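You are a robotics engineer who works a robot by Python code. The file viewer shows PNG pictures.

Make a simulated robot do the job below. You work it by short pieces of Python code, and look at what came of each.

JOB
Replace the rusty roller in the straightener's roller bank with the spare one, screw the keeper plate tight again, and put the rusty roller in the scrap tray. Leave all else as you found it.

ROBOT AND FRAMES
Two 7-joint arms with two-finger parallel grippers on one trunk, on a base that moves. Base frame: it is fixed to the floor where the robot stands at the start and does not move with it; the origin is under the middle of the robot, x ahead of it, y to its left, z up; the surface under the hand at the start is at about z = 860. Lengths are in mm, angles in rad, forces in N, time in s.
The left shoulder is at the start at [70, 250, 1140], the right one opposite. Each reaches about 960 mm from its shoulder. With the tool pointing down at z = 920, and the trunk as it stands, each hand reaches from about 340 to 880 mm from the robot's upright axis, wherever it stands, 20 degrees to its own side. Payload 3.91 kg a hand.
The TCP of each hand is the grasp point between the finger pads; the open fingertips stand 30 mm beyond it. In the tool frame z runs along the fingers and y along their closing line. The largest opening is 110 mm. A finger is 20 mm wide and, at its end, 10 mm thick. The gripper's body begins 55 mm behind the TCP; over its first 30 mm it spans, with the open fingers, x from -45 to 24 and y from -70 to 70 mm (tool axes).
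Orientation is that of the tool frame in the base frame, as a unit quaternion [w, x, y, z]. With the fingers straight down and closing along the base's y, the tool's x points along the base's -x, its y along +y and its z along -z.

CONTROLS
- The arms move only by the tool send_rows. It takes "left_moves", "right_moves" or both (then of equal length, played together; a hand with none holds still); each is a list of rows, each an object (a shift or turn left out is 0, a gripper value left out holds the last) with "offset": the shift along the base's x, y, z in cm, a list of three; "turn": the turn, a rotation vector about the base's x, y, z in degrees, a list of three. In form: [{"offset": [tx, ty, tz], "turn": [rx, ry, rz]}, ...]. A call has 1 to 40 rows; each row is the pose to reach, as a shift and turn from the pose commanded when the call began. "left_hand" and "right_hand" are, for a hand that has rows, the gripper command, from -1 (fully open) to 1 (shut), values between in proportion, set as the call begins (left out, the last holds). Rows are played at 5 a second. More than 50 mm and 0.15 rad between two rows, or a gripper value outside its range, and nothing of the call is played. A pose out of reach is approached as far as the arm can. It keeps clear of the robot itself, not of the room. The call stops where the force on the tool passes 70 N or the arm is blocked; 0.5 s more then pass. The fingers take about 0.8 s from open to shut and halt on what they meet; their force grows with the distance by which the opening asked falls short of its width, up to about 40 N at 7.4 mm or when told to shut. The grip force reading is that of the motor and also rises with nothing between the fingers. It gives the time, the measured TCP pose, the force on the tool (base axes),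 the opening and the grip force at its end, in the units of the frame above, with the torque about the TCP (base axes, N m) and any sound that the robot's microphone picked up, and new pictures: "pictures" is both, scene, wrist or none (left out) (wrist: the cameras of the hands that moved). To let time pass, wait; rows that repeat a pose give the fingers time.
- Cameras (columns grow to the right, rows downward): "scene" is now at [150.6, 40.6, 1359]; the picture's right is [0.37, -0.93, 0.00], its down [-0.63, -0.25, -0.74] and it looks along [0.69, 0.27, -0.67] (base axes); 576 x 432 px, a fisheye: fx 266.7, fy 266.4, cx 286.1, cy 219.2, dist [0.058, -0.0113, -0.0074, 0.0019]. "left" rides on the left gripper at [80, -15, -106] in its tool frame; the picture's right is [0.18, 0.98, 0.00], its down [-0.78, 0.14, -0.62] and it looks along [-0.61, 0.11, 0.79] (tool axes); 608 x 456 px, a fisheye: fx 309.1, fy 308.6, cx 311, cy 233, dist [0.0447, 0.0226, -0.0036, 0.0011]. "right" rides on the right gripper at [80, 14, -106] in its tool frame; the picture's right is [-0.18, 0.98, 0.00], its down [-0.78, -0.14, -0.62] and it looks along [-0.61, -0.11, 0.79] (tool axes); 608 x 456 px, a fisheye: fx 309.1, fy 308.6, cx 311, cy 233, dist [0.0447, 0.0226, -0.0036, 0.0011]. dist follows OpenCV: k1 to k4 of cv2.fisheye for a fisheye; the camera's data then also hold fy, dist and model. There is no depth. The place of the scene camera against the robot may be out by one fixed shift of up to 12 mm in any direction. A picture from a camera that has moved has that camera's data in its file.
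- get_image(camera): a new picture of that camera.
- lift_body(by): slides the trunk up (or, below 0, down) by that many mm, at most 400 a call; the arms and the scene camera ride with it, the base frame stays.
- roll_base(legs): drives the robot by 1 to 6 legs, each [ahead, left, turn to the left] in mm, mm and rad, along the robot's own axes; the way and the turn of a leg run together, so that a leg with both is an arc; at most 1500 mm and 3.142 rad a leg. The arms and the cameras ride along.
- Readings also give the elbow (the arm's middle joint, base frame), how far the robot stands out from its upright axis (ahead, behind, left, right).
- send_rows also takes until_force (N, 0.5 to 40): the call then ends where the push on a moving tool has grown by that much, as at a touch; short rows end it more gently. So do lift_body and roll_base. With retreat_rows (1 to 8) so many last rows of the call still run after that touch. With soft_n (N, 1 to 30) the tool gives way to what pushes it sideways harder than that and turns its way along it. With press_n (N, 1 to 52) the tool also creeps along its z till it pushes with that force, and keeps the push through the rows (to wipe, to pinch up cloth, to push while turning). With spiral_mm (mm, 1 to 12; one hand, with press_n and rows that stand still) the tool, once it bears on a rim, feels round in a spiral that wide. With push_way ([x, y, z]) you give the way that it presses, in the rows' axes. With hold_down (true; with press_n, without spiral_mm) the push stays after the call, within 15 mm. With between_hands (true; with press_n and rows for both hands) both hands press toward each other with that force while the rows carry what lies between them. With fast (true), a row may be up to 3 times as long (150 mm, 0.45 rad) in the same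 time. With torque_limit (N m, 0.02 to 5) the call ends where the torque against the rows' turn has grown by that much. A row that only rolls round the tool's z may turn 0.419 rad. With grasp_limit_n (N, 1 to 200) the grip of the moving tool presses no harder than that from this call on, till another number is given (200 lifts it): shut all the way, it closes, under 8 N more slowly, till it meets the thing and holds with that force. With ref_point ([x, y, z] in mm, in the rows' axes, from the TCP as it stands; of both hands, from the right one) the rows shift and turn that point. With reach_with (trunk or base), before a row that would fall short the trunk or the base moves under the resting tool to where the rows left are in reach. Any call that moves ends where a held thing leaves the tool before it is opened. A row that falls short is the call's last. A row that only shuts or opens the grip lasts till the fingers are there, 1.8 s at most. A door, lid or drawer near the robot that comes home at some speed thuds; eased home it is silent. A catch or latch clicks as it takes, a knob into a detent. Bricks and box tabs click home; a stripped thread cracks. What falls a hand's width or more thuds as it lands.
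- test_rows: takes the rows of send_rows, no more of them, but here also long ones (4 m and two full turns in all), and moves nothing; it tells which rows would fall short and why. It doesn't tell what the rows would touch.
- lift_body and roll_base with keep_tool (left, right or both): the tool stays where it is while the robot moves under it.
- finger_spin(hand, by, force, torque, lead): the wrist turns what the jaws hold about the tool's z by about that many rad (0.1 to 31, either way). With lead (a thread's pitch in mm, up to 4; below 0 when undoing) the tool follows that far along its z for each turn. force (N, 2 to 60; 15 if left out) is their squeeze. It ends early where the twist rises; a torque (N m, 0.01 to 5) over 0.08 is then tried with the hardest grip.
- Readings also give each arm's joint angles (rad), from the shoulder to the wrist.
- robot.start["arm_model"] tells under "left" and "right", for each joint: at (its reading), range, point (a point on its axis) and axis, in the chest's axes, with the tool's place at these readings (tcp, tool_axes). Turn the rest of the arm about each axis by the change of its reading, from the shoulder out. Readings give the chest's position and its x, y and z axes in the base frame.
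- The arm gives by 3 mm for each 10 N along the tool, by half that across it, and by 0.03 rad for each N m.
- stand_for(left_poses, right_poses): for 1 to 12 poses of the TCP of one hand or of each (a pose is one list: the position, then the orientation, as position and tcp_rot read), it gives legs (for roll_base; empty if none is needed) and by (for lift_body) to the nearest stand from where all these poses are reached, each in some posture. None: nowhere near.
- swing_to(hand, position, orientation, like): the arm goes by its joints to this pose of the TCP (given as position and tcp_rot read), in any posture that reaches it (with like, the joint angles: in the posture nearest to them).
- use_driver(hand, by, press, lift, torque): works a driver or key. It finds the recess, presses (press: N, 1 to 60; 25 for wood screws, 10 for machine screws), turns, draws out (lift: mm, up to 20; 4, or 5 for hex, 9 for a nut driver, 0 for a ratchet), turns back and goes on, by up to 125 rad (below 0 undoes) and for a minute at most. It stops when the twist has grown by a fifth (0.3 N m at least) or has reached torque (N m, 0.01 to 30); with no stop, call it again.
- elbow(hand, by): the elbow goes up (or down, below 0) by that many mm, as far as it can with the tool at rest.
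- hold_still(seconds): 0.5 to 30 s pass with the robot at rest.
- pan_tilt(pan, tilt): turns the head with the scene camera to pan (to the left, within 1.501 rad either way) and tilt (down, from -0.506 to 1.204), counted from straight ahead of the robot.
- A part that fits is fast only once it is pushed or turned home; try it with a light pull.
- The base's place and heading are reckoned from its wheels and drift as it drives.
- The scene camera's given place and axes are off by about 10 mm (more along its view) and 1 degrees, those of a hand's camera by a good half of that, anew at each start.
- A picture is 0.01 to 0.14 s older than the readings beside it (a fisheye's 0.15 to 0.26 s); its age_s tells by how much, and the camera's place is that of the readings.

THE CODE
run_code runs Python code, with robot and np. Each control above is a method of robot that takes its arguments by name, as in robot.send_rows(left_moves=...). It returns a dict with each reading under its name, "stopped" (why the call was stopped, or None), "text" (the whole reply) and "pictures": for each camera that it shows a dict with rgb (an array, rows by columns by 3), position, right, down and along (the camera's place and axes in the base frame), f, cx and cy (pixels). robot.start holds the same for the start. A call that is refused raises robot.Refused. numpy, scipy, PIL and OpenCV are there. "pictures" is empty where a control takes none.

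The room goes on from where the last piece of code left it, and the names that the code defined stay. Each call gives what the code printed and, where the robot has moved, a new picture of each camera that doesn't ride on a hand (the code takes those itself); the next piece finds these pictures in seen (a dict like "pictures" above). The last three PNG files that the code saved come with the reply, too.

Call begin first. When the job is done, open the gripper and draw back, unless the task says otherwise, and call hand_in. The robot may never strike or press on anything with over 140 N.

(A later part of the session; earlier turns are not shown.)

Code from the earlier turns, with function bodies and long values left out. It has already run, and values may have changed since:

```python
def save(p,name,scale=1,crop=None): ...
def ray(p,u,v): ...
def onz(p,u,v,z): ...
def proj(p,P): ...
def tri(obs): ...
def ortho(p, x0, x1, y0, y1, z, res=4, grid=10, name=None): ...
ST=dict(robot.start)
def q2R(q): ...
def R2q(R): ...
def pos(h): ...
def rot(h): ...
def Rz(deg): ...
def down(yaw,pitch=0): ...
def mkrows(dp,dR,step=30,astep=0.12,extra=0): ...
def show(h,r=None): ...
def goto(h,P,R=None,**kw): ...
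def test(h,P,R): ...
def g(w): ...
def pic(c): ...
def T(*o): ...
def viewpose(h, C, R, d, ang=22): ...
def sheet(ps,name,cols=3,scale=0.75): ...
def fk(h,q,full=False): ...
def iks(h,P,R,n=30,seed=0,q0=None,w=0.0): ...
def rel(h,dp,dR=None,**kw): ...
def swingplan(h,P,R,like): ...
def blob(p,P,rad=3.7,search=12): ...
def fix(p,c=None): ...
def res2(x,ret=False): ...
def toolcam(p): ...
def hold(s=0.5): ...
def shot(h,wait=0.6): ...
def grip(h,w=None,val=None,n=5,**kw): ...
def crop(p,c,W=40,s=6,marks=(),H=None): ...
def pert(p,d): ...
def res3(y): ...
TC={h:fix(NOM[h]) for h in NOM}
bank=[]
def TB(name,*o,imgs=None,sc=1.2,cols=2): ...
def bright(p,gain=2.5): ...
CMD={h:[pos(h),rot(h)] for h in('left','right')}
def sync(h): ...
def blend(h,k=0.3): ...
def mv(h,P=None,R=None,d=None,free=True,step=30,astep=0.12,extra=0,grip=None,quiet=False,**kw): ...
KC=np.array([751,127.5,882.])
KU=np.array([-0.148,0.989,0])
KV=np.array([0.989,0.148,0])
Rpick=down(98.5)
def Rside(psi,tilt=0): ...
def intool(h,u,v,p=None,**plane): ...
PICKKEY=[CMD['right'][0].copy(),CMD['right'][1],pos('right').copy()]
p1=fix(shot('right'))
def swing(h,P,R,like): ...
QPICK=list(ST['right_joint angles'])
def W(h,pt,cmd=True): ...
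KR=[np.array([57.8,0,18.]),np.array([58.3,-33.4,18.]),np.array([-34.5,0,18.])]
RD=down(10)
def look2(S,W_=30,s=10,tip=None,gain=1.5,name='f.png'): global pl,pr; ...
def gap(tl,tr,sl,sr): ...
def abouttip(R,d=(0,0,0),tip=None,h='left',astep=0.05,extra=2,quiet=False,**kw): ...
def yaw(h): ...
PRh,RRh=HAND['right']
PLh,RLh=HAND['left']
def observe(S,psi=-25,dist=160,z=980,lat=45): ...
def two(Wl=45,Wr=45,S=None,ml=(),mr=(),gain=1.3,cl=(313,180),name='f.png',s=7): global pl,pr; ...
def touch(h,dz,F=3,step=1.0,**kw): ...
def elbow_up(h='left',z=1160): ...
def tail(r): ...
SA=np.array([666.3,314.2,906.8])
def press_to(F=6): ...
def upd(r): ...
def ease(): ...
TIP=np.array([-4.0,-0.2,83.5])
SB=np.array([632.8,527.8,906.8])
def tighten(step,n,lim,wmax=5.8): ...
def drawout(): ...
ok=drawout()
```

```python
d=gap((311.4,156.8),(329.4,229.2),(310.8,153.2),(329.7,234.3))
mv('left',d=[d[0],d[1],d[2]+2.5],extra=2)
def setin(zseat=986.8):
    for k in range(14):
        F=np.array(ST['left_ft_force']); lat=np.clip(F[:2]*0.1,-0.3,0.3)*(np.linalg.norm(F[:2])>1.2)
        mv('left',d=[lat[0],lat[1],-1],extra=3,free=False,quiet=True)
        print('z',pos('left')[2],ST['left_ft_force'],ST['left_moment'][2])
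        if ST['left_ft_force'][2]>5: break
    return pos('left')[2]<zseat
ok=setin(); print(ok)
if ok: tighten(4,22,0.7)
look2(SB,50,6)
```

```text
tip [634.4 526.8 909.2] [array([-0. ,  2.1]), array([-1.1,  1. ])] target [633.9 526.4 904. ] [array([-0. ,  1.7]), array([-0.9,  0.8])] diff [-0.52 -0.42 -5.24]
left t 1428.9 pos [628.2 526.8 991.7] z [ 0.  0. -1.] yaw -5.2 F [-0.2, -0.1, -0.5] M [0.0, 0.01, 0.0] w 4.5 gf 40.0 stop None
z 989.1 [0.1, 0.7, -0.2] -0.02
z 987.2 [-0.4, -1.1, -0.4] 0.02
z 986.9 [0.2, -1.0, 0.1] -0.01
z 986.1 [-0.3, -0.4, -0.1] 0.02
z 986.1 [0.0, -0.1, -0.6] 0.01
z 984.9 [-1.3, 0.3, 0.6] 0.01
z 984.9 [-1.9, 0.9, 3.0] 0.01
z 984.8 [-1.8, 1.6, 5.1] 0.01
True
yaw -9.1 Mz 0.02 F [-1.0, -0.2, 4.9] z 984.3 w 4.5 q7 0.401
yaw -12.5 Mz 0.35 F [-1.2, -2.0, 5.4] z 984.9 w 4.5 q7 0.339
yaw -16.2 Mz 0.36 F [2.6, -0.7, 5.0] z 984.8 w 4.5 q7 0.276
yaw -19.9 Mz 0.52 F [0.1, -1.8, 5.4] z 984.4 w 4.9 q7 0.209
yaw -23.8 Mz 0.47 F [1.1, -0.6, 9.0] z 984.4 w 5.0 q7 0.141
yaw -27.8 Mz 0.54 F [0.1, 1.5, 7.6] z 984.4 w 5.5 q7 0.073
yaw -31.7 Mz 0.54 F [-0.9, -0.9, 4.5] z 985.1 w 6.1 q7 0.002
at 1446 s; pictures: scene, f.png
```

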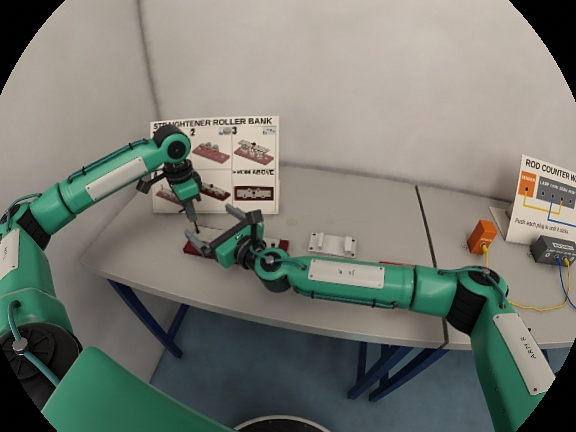

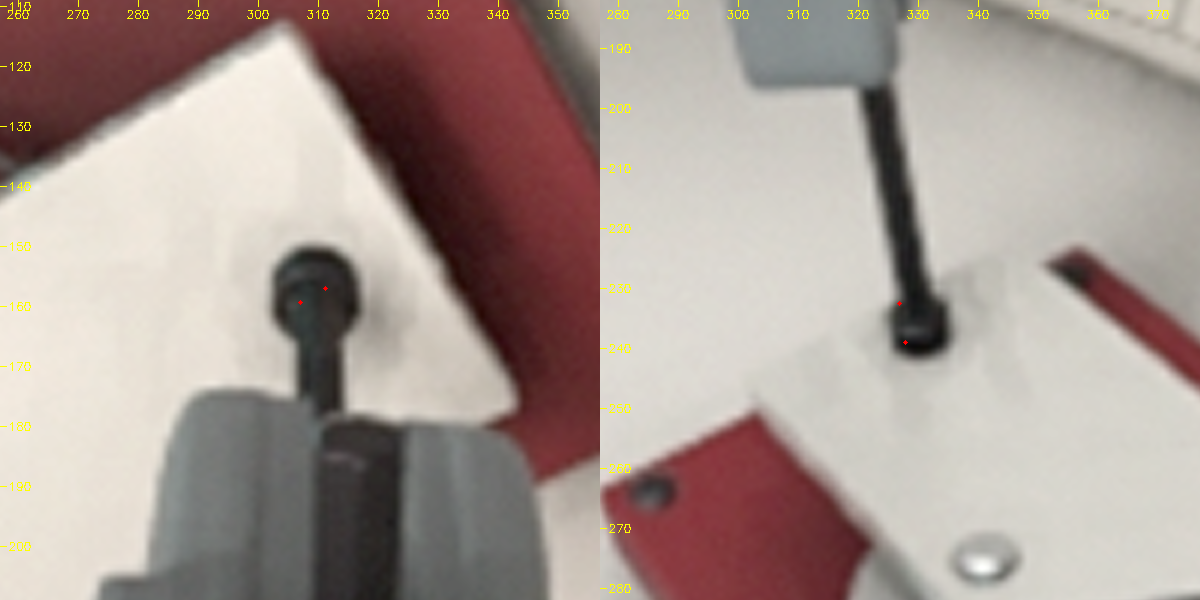

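```python
ease(); abouttip(Rz(2.5)*CMD['left'][1],extra=3)
ok=drawout(); assert ok
mv('left',d=[0,0,55])
observe(SA,psi=-20,dist=100,z=1000,lat=0); observe(SA,psi=-20,dist=100,z=975,lat=0)
RA=down(-5)
mv('left',SA+[0,0,60]-RA.apply(TIP),RA)
mv('left',SA+[0.7,0,5]-RA.apply(TIP),RA,step=12,extra=2)
look2(SA)
```

```text
Mz 0.4 F [1.1, -1.7, 6.6] w 4.7 yaw -30.4
Mz 0.21 F [0.9, 1.0, 5.7] w 4.4 yaw -27.9
Mz 0.01 F [1.2, -0.2, 5.5] w 4.3 yaw -25.4
left t 1450.2 pos [629.6 529.6 985.1] z [ 0.007  0.005 -1.   ] yaw -23.1 F [0.5, 1.5, 5.7] M [0.09, -0.03, -0.01] w 4.3 gf 39.5 stop None
z 0.0 [0.1, 0.1, 2.6] 0.04 yaw -22.9
z 0.0 [-0.7, -1.3, 1.1] -0.02 yaw -22.9
z 0.0 [1.5, 0.0, -2.1] 0.02 yaw -22.9
z -0.1 [-0.8, 0.3, -1.2] 0.05 yaw -22.9
z 2.3 [0.3, 0.0, -1.1] -0.02 yaw -22.9
z 4.5 [0.9, -0.2, -1.2] 0.0 yaw -22.9
z 6.2 [0.9, 0.0, -0.8] 0.03 yaw -22.9
z 6.8 [0.3, -1.0, -0.6] 0.0 yaw -22.9
left t 1458.3 pos [ 628.6  528.5 1047.9] z [ 0.002  0.002 -1.   ] yaw -23.2 F [-0.2, 0.9, -0.3] M [0.02, -0.01, 0.03] w 4.3 gf 40.2 stop None
right t 1460.2 pos [631.9 221.1 997.9] z [ 0.341  0.94  -0.002] yaw -145.0 F [0.3, -0.3, -0.3] M [0.03, 0.02, -0.02] w 109.7 gf 0.0 stop None
right t 1460.8 pos [631.7 220.2 973. ] z [ 0.339  0.941 -0.002] yaw -99.9 F [0.2, -0.8, -0.2] M [0.01, 0.01, 0.01] w 109.7 gf 0.1 stop None
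left t 1462.8 pos [ 663.7  316.  1049.7] z [-0.    -0.002 -1.   ] yaw -4.9 F [0.1, -0.4, -1.0] M [0.02, 0.0, -0.01] w 4.3 gf 39.8 stop None
left t 1464.3 pos [663.  314.  995.3] z [-0.    -0.002 -1.   ] yaw -4.9 F [0.0, 0.7, -0.5] M [-0.02, 0.02, 0.02] w 4.3 gf 39.6 stop None
at 1465 s; pictures: scene, f.png
```

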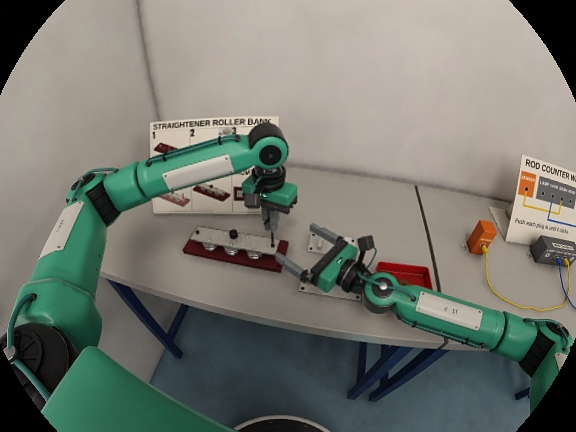

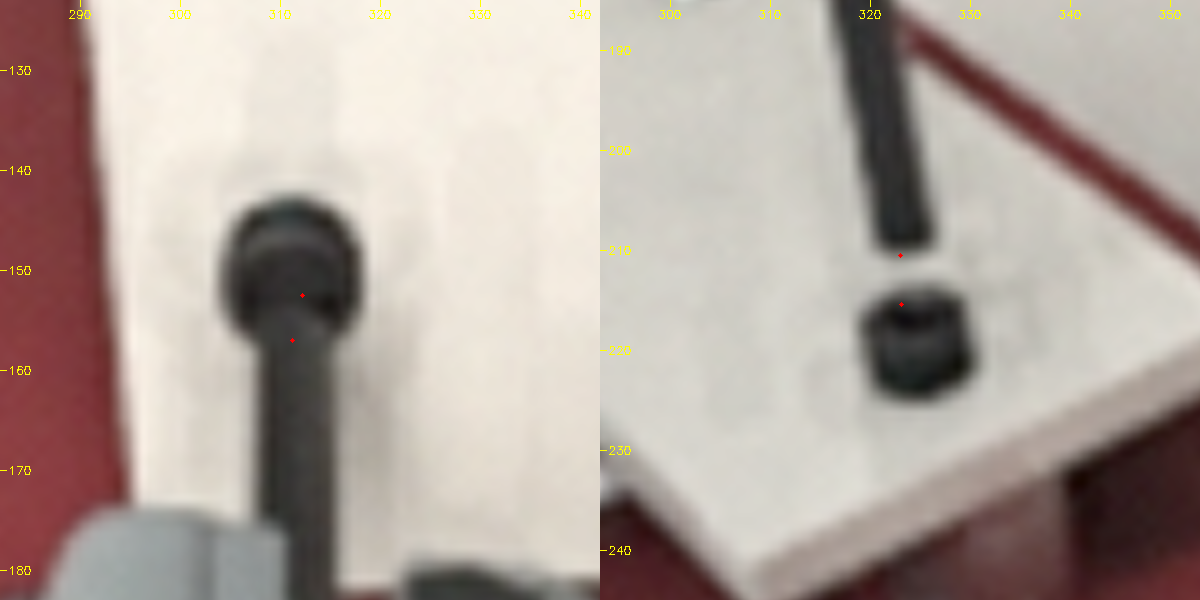

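```python
d=gap((311.5,156.8),(323.3,208.6),(311.1,151.8),(324.4,216.4))
mv('left',d=[d[0],d[1],d[2]+2.5],extra=2)
ok=setin(); print(ok)
if ok: tighten(3.5,16,0.7)
look2(SA,50,6)
```

```text
tip [667.  313.8 913.4] [array([-0. ,  0.7]), array([-0.4,  0.4])] target [666.7 313.5 905.8] [array([-0. ,  0.6]), array([-0.3,  0.3])] diff [-0.34 -0.29 -7.65]
left t 1465.7 pos [663.3 313.8 989.7] z [-0.    -0.002 -1.   ] yaw -4.9 F [0.2, -0.4, -0.9] M [-0.01, 0.01, 0.02] w 4.3 gf 39.9 stop None
z 988.4 [0.0, 0.2, 0.0] 0.02
z 986.9 [0.1, 0.5, 0.4] -0.01
z 986.8 [-0.5, -0.3, -0.2] -0.02
z 984.3 [-0.9, 0.5, 0.4] 0.0
z 983.8 [-0.4, 0.2, 0.3] 0.05
z 983.4 [-1.8, 1.5, 2.0] -0.01
z 983.4 [-1.4, 2.2, 2.8] -0.01
z 983.4 [-1.2, 0.7, 7.1] 0.0
True
yaw -8.1 Mz 0.11 F [0.1, 1.0, 4.4] z 984.5 w 4.3 q7 0.869
yaw -11.4 Mz 0.24 F [-1.1, 0.0, 7.4] z 984.5 w 4.4 q7 0.808
yaw -14.6 Mz 0.38 F [-1.1, 0.5, 7.2] z 984.8 w 4.6 q7 0.752
yaw -17.7 Mz 0.49 F [0.8, 2.5, 6.3] z 984.7 w 4.8 q7 0.702
yaw -21.0 Mz 0.64 F [-0.7, 0.0, 7.9] z 984.7 w 5.5 q7 0.642
yaw -24.8 Mz 0.62 F [-0.4, -2.3, 8.2] z 984.8 w 6.6 q7 0.574
at 1481 s; pictures: scene, f.png
```

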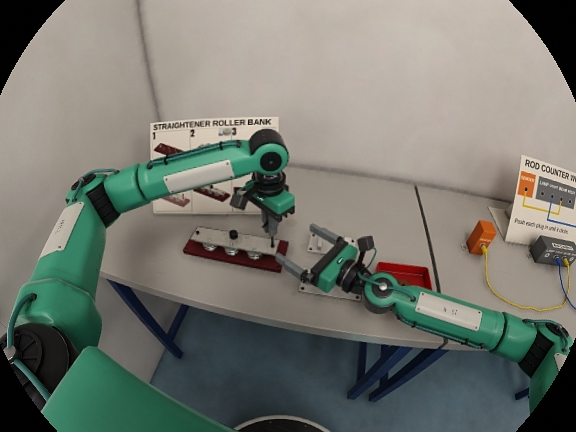

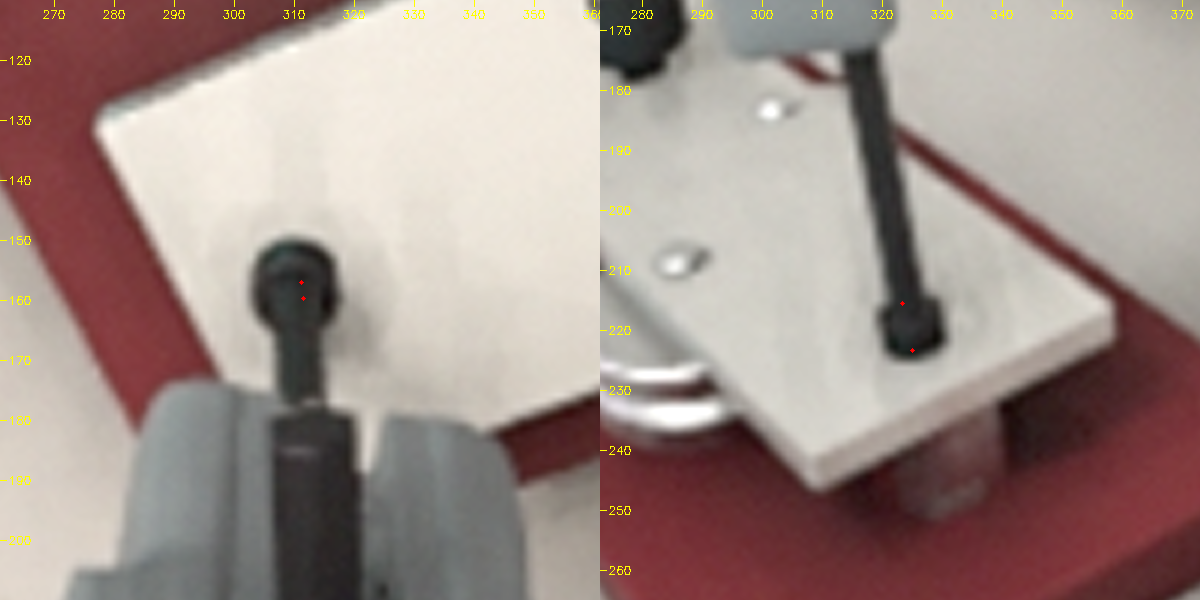

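```python
ease(); abouttip(Rz(2.5)*CMD['left'][1],extra=3)
ok=drawout(); assert ok
mv('left',d=[0,0,65]); elbow_up(z=1190)
mv('right',PRh+RRh.apply([0,0,-55]),RRh,grip=g(40))
mv('left',PLh+[0,90,6],RLh)
mv('left',PLh+[0,0,0.8],RLh,step=15)
mv('right',PRh,RRh,step=8,until_force=4)
pl=fix(shot('left')); pr=fix(shot('right',0))
sheet([crop(pl,(310,190),80,4),crop(pr,(300,190),80,4,[proj(TC['right'],k) for k in([0,0,18],[-20,0,18],[-34.5,0,18])])],'f.png',2,1)
```

```text
Mz 0.58 F [1.8, -0.8, 6.5] w 5.9 yaw -23.5
Mz 0.49 F [0.3, -0.7, 7.1] w 5.3 yaw -21.0
Mz 0.4 F [1.4, 0.7, 4.9] w 4.8 yaw -18.5
Mz 0.26 F [0.9, 1.1, 3.9] w 4.8 yaw -16.0
Mz 0.09 F [2.0, 0.9, 4.4] w 4.4 yaw -13.5
Mz 0.04 F [-0.4, 0.8, 4.3] w 4.4 yaw -11.0
left t 1488.8 pos [662.9 315.  985.6] z [ 0.004 -0.004 -1.   ] yaw -8.6 F [1.6, 0.3, 3.6] M [0.04, -0.08, 0.02] w 4.4 gf 39.9 stop None
z 0.0 [-0.4, -0.7, 2.7] 0.01 yaw -8.5
z 0.0 [-0.3, -1.6, 0.5] -0.01 yaw -8.5
z 0.7 [1.4, 0.4, -0.6] 0.03 yaw -8.5
z -0.6 [1.0, 0.0, -0.9] -0.04 yaw -8.5
z 3.5 [0.0, -0.3, -0.3] 0.02 yaw -8.5
z 4.0 [0.9, -0.5, -0.4] -0.02 yaw -8.5
z 6.1 [-0.4, -0.1, -0.4] 0.01 yaw -8.5
z 6.8 [0.6, 0.4, -0.7] 0.01 yaw -8.5
left t 1497.2 pos [ 663.2  314.5 1055.2] z [ 0.004  0.006 -1.   ] yaw -8.6 F [-0.4, -0.8, -0.9] M [-0.02, 0.01, 0.0] w 4.4 gf 40.5 stop None
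elbow [455.9, 607.6, 1155.1] [1.445, 0.829, -1.236, 1.868, 1.548, -1.826, 0.876]
right t 1499.1 pos [ 584.3  142.1 1009.9] z [ 0.498  0.867 -0.002] yaw -59.9 F [0.3, -0.2, 0.3] M [0.02, -0.02, 0.0] w 40.2 gf 0.2 stop None
left t 1500.2 pos [ 614.8  297.9 1065.6] z [ 0.  0. -1.] yaw -29.8 F [0.3, 0.2, -0.6] M [-0.02, 0.02, 0.0] w 4.4 gf 40.3 stop None
left t 1502.0 pos [ 612.7  208.  1057.9] z [ 0.  0. -1.] yaw -29.7 F [-0.1, 0.1, 0.3] M [0.04, 0.01, 0.03] w 4.4 gf 40.0 stop None
right t 1504.5 pos [ 610.7  190.3 1011.4] z [ 0.506  0.862 -0.001] yaw -60.2 F [0.3, -0.6, 0.5] M [0.01, 0.02, -0.03] w 40.2 gf 0.1 stop None
at 1505 s; pictures: scene, f.png
```

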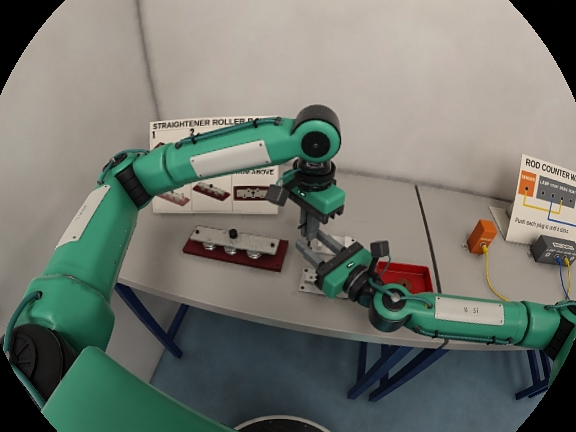

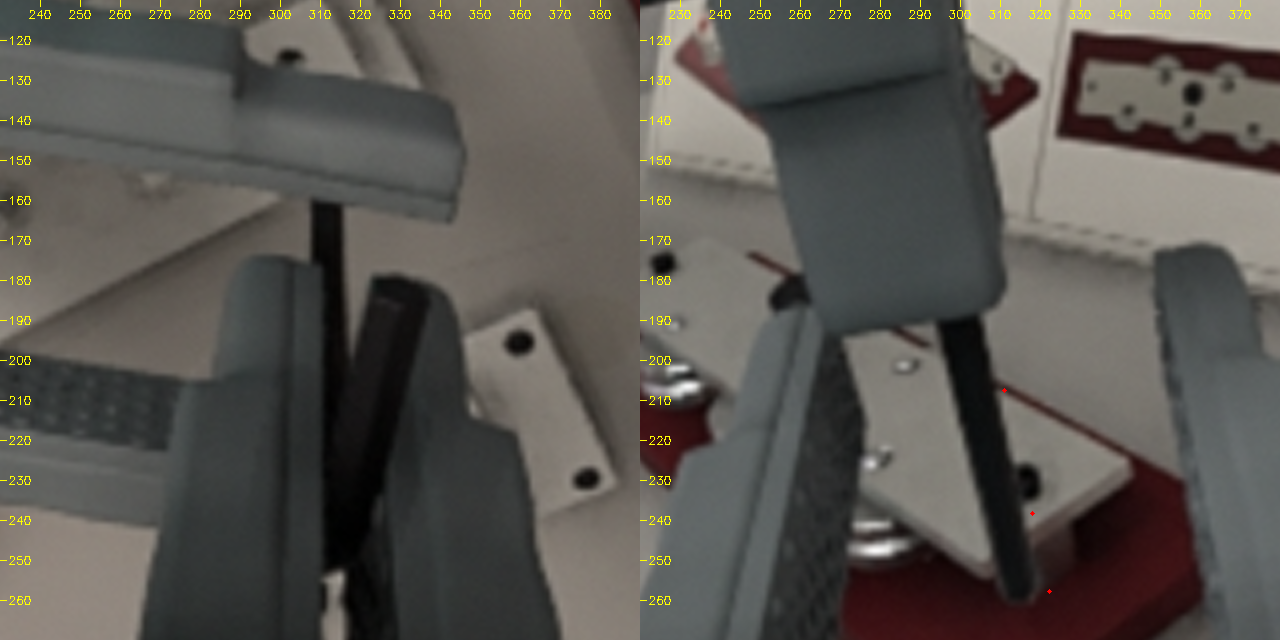

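```python
mv('left',d=np.array([0.866,-0.5,0])*3.3+[0,0,1],extra=2)
a=fix(shot('right'))
grip('right',10,n=4); grip('right',val=1.0,n=5); show('left')
assert 3<ST['right_gripper_width']<6
grip('left',30,n=5)
mv('left',d=[0,0,60],step=10)
pl=fix(shot('left')); pr=fix(shot('right',0)); show('right')
sheet([crop(a,(300,190),90,3,[proj(TC['right'],k) for k in([0,0,18],[-20,0,18],[-34.5,0,18])]),crop(pl,(310,170),90,3),crop(pr,(280,150),90,3,[proj(TC['right'],k) for k in KR])],'f.png',3,1)
```

```text
left t 1506.0 pos [ 616.3  207.  1059.7] z [ 0.  0. -1.] yaw -29.7 F [-0.7, 0.5, -0.6] M [0.01, 0.03, -0.01] w 4.4 gf 40.0 stop None
right t 1507.8 pos [ 611.1  190.2 1011.3] z [0.506 0.863 0.002] yaw 131.1 F [-0.7, -0.4, 0.5] M [0.01, 0.0, -0.01] w 9.9 gf 0.1 stop None
right t 1509.2 pos [ 610.9  190.4 1011.3] z [0.508 0.861 0.008] yaw 81.1 F [1.2, -1.4, -0.4] M [0.04, 0.0, -0.02] w 4.5 gf 40.3 stop None
left t 1509.2 pos [ 616.   207.1 1059.6] z [-0.002  0.001 -1.   ] yaw -29.5 F [-1.8, 2.5, -0.9] M [0.06, 0.04, 0.01] w 4.4 gf 39.8 stop None
left t 1510.6 pos [ 616.4  207.1 1059.7] z [ 0.  0. -1.] yaw -29.9 F [0.7, -0.4, 0.2] M [0.0, 0.05, 0.02] w 30.5 gf 0.2 stop None
left t 1512.3 pos [ 617.2  207.9 1120.9] z [ 0.  0. -1.] yaw -29.9 F [-0.2, 0.3, -0.2] M [0.01, 0.0, 0.0] w 30.5 gf 0.0 stop None
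right t 1512.9 pos [ 610.7  190.8 1011.2] z [0.506 0.863 0.008] yaw 60.8 F [-1.0, 0.6, -0.1] M [0.03, 0.02, -0.04] w 4.5 gf 40.0 stop None
at 1513 s; pictures: scene, f.png
```

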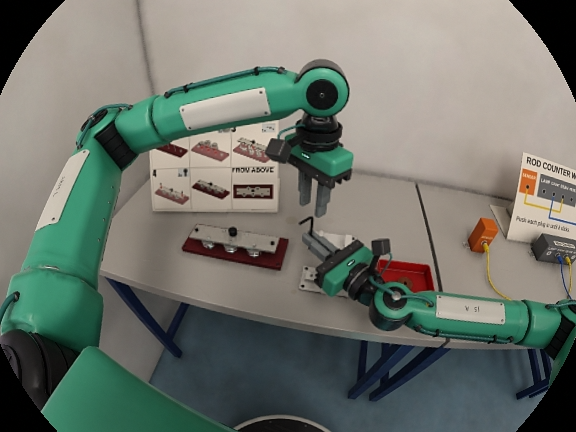

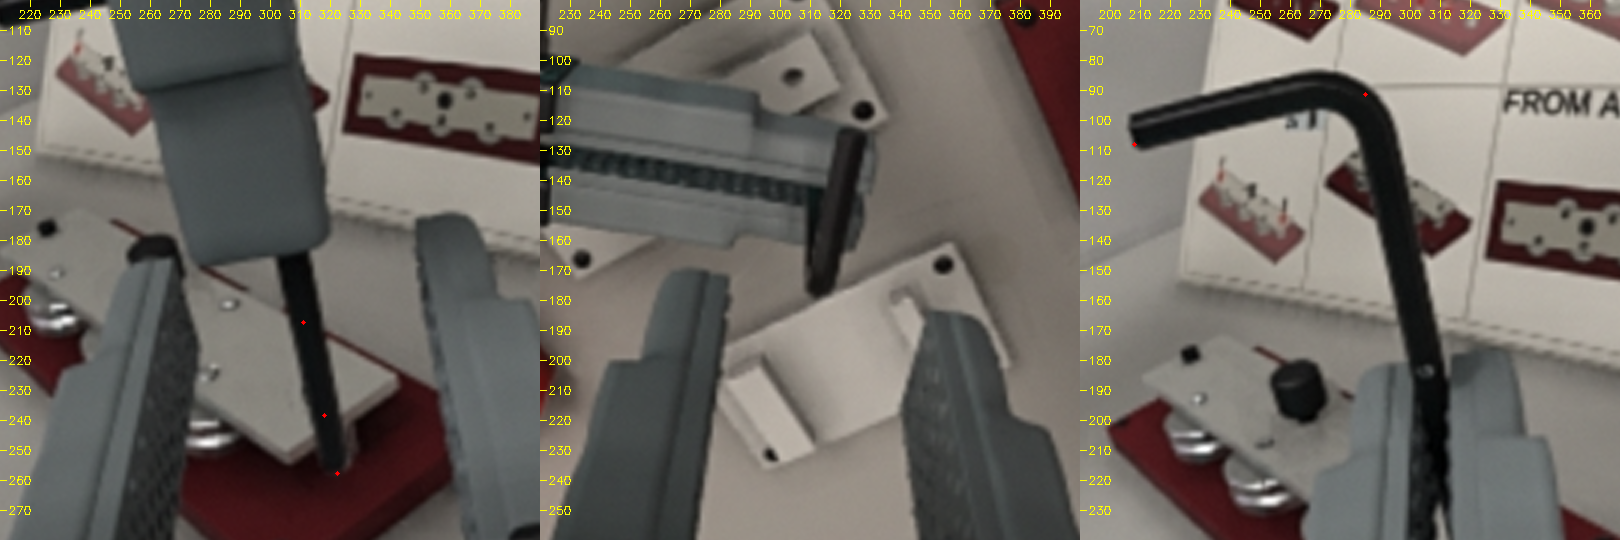

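```python
mv('left',[610,300,1125]); mv('left',[560,450,1100],RD,grip=g(110)); elbow_up(z=1190)
mv('right',[610,170,1040])
q1=swingplan('right',[600,150,1060],Rpick,QPICK)
swing('right',[600,150,1060],Rpick,q1)
PK=PICKKEY[0]+KU*1.8
mv('right',PK+[0,0,70],PICKKEY[1])
mv('right',PK+[0,0,10],PICKKEY[1],step=10,extra=2)
p=fix(shot('right'))
sheet([crop(p,(290,160),110,3,[proj(p,KC+KU*a) for a in(0,92)]+[proj(p,KC+KV*34)]),crop(p1,(290,160),110,3)],'f.png',2,1)
```

```text
left t 1514.1 pos [ 610.5  299.2 1124.8] z [-0.001 -0.002 -1.   ] yaw -29.9 F [0.0, 0.8, -0.1] M [0.0, 0.01, -0.01] w 30.5 gf 0.0 stop None
left t 1515.7 pos [ 560.6  450.9 1099.3] z [-0.006  0.001 -1.   ] yaw 9.8 F [0.4, 0.2, -0.9] M [-0.01, 0.01, -0.02] w 109.8 gf 0.1 stop None
elbow [307.2, 702.9, 1195.5] [1.696, 1.276, -1.388, 2.094, 1.759, -1.815, 1.021]
right t 1516.5 pos [ 609.1  169.1 1040. ] z [0.506 0.862 0.007] yaw 66.7 F [0.8, 0.1, 0.0] M [0.0, -0.02, 0.01] w 4.5 gf 39.9 stop None
q0 [ 1.304  0.545 -1.7    2.131 -0.51  -0.581 -1.374] q1 [ 1.61  0.15 -1.43  1.68  1.62 -1.71 -0.19]
[ 605.  168. 1042.] [0.51 0.86 0.01] elbow [ 506. -363. 1084.]
[ 651.  167. 1046.] [ 0.64  0.76 -0.08] elbow [ 518. -346. 1095.]
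[ 686.  163. 1043.] [ 0.73  0.64 -0.22] elbow [ 529. -328. 1108.]
[ 706.  159. 1036.] [ 0.76  0.52 -0.38] elbow [ 539. -310. 1121.]
[ 711.  154. 1028.] [ 0.72  0.4  -0.56] elbow [ 547. -291. 1135.]
[ 701.  151. 1023.] [ 0.61  0.29 -0.74] elbow [ 554. -273. 1150.]
[ 676.  150. 1025.] [ 0.44  0.19 -0.88] elbow [ 560. -254. 1165.]
[ 641.  150. 1036.] [ 0.23  0.09 -0.97] elbow [ 563. -234. 1180.]
[ 600.  150. 1060.] [ 0. -0. -1.] elbow [ 566. -215. 1196.]
right t 1520.9 pos [ 599.3  149.5 1060.5] z [ 0.002 -0.001 -1.   ] yaw 98.4 F [0.0, 0.2, 0.3] M [0.02, -0.01, 0.02] w 4.5 gf 40.0 stop None
[1.651, 0.164, -1.466, 1.702, 1.66, -1.677, -0.178] [568.1, -219.9, 1211.0]
right t 1523.1 pos [740.5 188.2 970.9] z [ 0.002 -0.001 -1.   ] yaw 98.4 F [0.3, -0.3, -1.4] M [-0.02, 0.0, 0.0] w 4.5 gf 39.8 stop None
right t 1525.1 pos [741.6 187.6 911.1] z [ 0.002 -0.001 -1.   ] yaw 98.4 F [0.4, 0.7, 0.9] M [-0.01, -0.01, 0.02] w 4.5 gf 39.8 stop None
at 1526 s; pictures: scene, f.png
```

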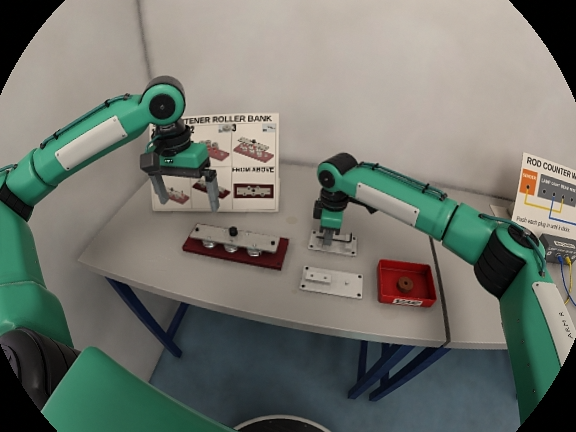

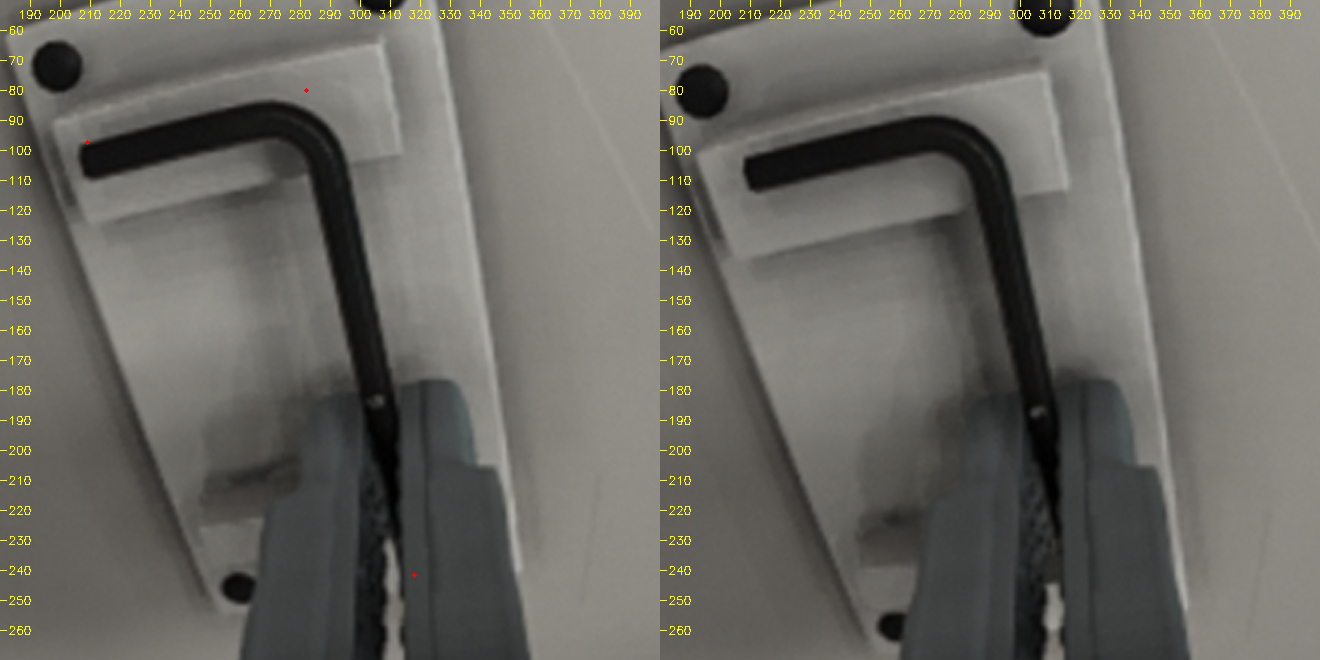

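```python
r=touch('right',14,F=2.5)
a=fix(shot('right'))
if r['stopped'] and pos('right')[2]<903.5:
    grip('right',9,n=4); grip('right',24,n=4)
    mv('right',d=[0,0,25],step=6)
    b=fix(shot('right'))
    sheet([crop(a,(290,160),110,3),crop(b,(290,160),110,3,[proj(b,KC+KU*t) for t in(0,92)]+[proj(b,KC+KV*34)])],'f.png',2,1)
else: sheet([crop(a,(290,160),110,3)],'f.png',1,1)
```

```text
right t 1528.6 pos [741.5 186.8 899.9] z [ 0.002 -0.001 -1.   ] yaw 98.4 F [0.0, 0.0, 0.5] M [-0.01, -0.02, -0.02] w 4.5 gf 40.4 stop stopped in row 12 (right hand): the force on the tool changed by as much as was asked; the commanded pose now lies on the row's line, as far along as the tool got
right t 1530.4 pos [741.6 187.4 901. ] z [-0.003  0.003 -1.   ] yaw 98.4 F [0.4, -1.2, -0.1] M [0.0, 0.04, 0.04] w 8.7 gf 0.0 stop None
right t 1531.6 pos [741.5 187.4 900.8] z [-0.003  0.003 -1.   ] yaw 98.4 F [0.1, -1.0, -0.6] M [0.01, 0.02, 0.01] w 23.7 gf 0.0 stop None
right t 1533.0 pos [740.9 187.8 926.9] z [-0.003  0.003 -1.   ] yaw 98.4 F [-0.4, 0.0, -0.4] M [-0.01, 0.0, 0.0] w 23.7 gf 0.0 stop None
at 1534 s; pictures: scene, f.png
```

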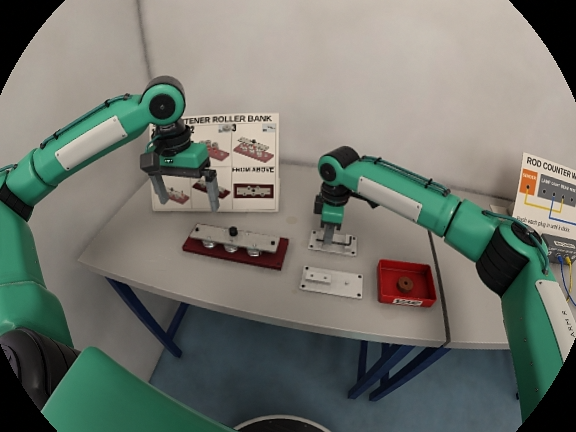

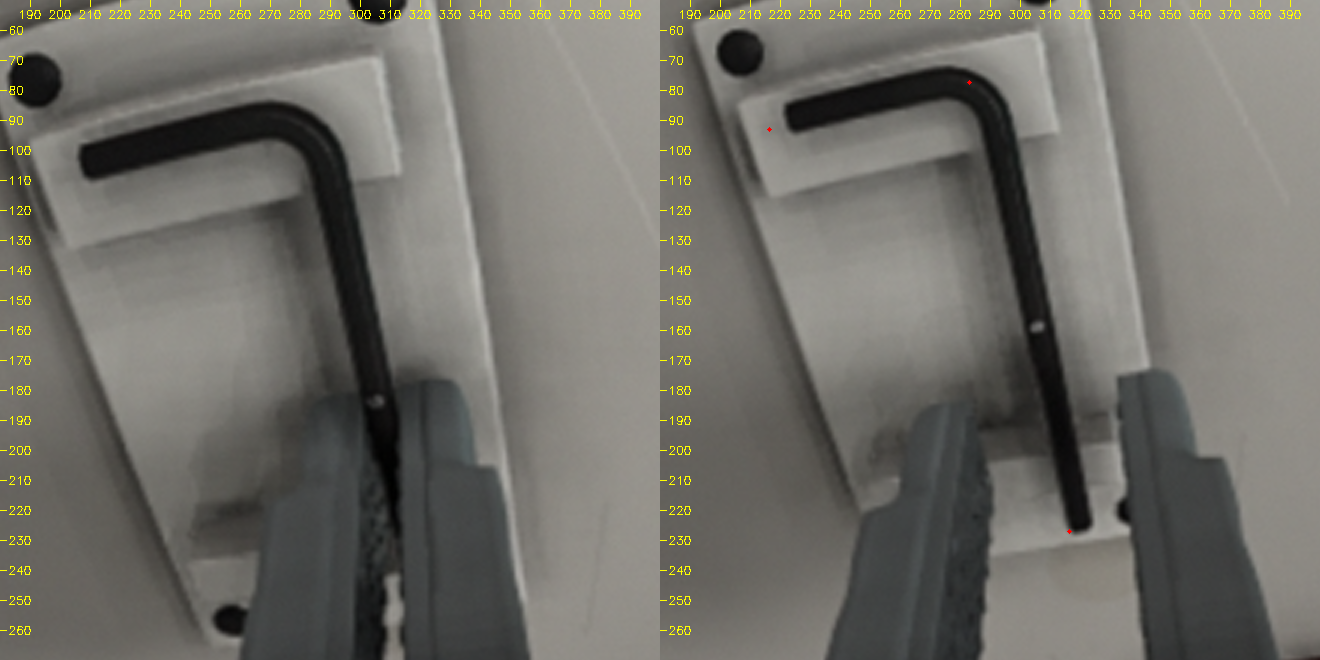

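```python
mv('right',d=[0,0,80],grip=g(110))
mv('right',[620,40,1080],down(10)); fr=fix(shot('right'))
mv('left',[650,430,1010],down(10)); f1=fix(shot('left'))
mv('left',[600,430,985],down(10,-20)); f2=fix(shot('left'))
sheet([crop(f1,(300,150),210,2,H=100),crop(bank[2],(300,150),210,2,H=100),crop(f2,(300,140),210,2,H=100),crop(bank[5],(300,140),210,2,H=100)],'f.png',2,1)
save(fr,'r.png',2)
mv('left',[500,460,1090],down(10)); mv('right',[520,-60,1110],down(10)); hold(1)
```

```text
right t 1535.2 pos [ 741.7  186.3 1006.3] z [-0.004  0.001 -1.   ] yaw 98.4 F [0.3, -0.6, 0.6] M [-0.04, -0.04, -0.02] w 110.0 gf 0.1 stop None
right t 1538.6 pos [ 619.2   41.9 1080.8] z [ 0.002 -0.002 -1.   ] yaw 10.0 F [-0.4, 0.0, -0.4] M [0.0, 0.0, 0.01] w 110.0 gf 0.0 stop None
left t 1540.7 pos [ 650.   432.  1010.2] z [-0.01  -0.001 -1.   ] yaw 9.8 F [-0.1, -0.7, -0.2] M [0.01, 0.01, -0.03] w 109.8 gf 0.0 stop None
left t 1542.4 pos [600.9 429.7 984.6] z [ 0.339  0.058 -0.939] yaw 9.7 F [0.4, -1.1, 0.3] M [0.0, -0.04, 0.01] w 109.8 gf 0.0 stop None
left t 1544.4 pos [ 500.9  459.1 1090. ] z [ 0.004  0.    -1.   ] yaw 9.8 F [1.1, -0.6, 0.7] M [0.02, 0.02, -0.03] w 109.8 gf 0.1 stop None
right t 1545.9 pos [ 518.7  -61.6 1110.2] z [ 0.004  0.002 -1.   ] yaw 10.1 F [-0.5, -0.1, -0.5] M [-0.03, 0.01, -0.04] w 110.0 gf 0.0 stop None
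at 1547 s; pictures: scene, f.png, r.png
```

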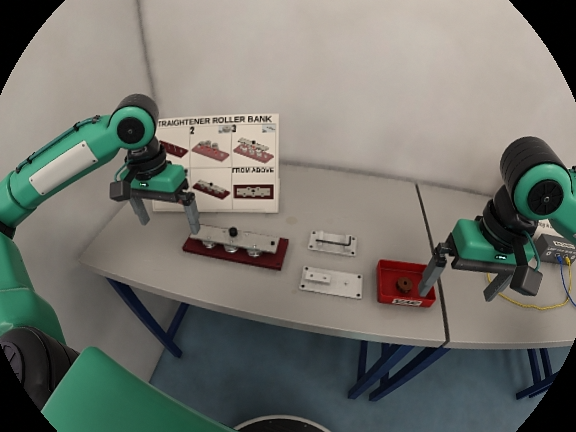

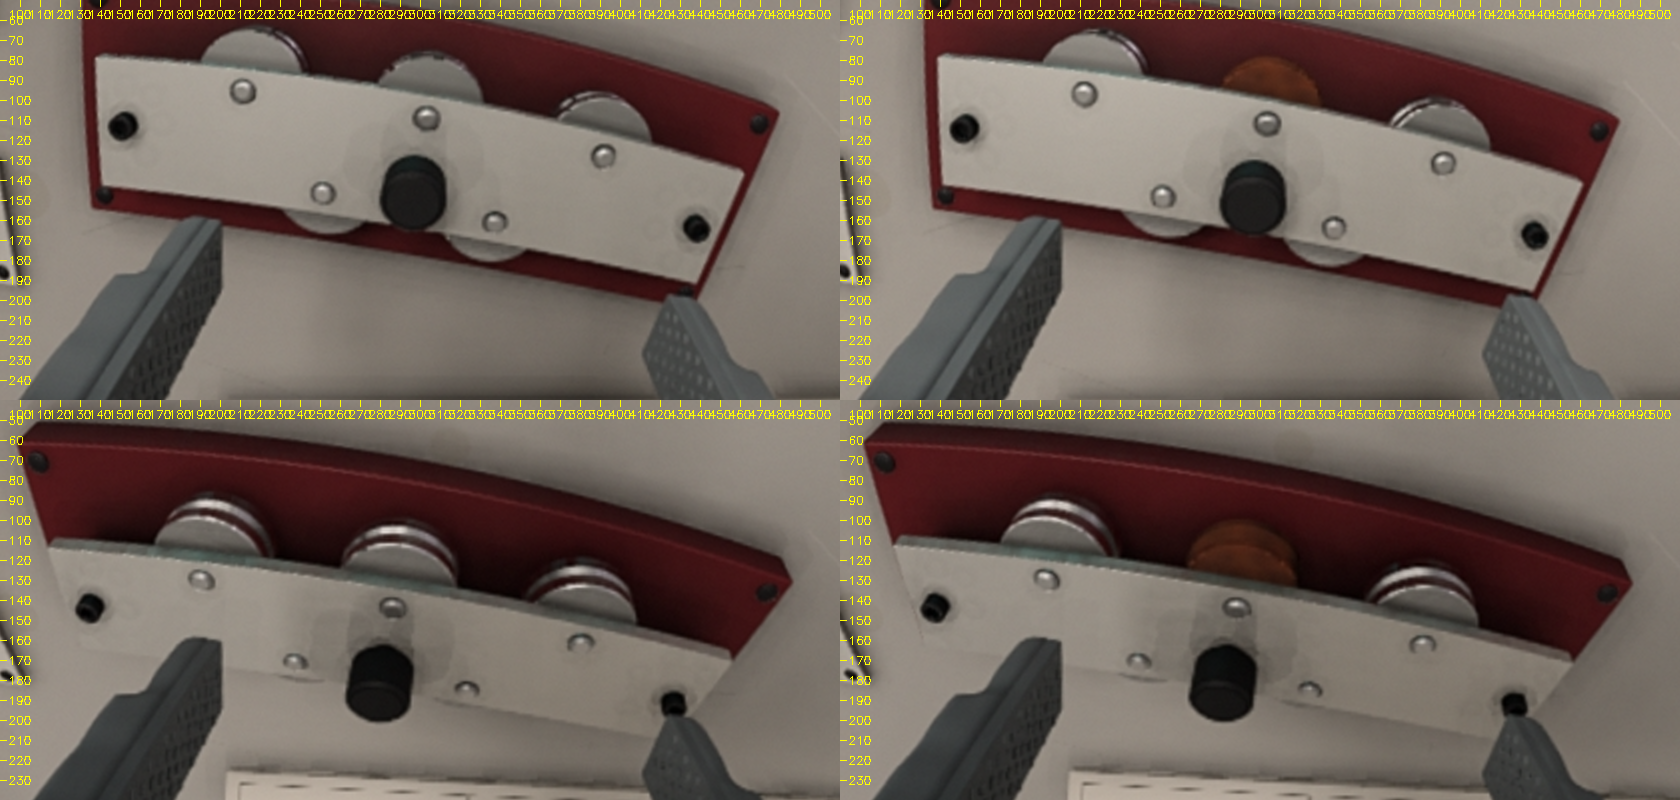

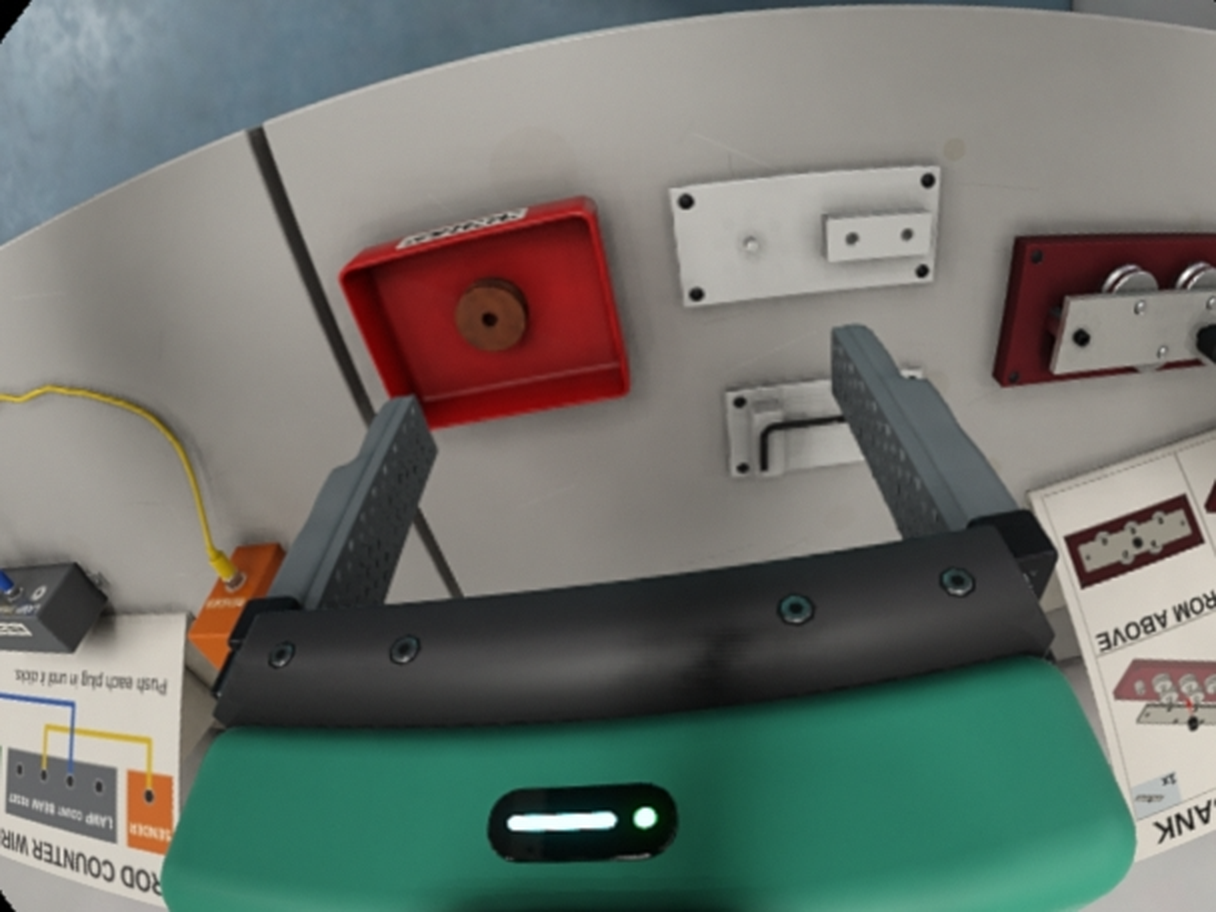

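Request:
hand_in()

```text
Handed in.
```

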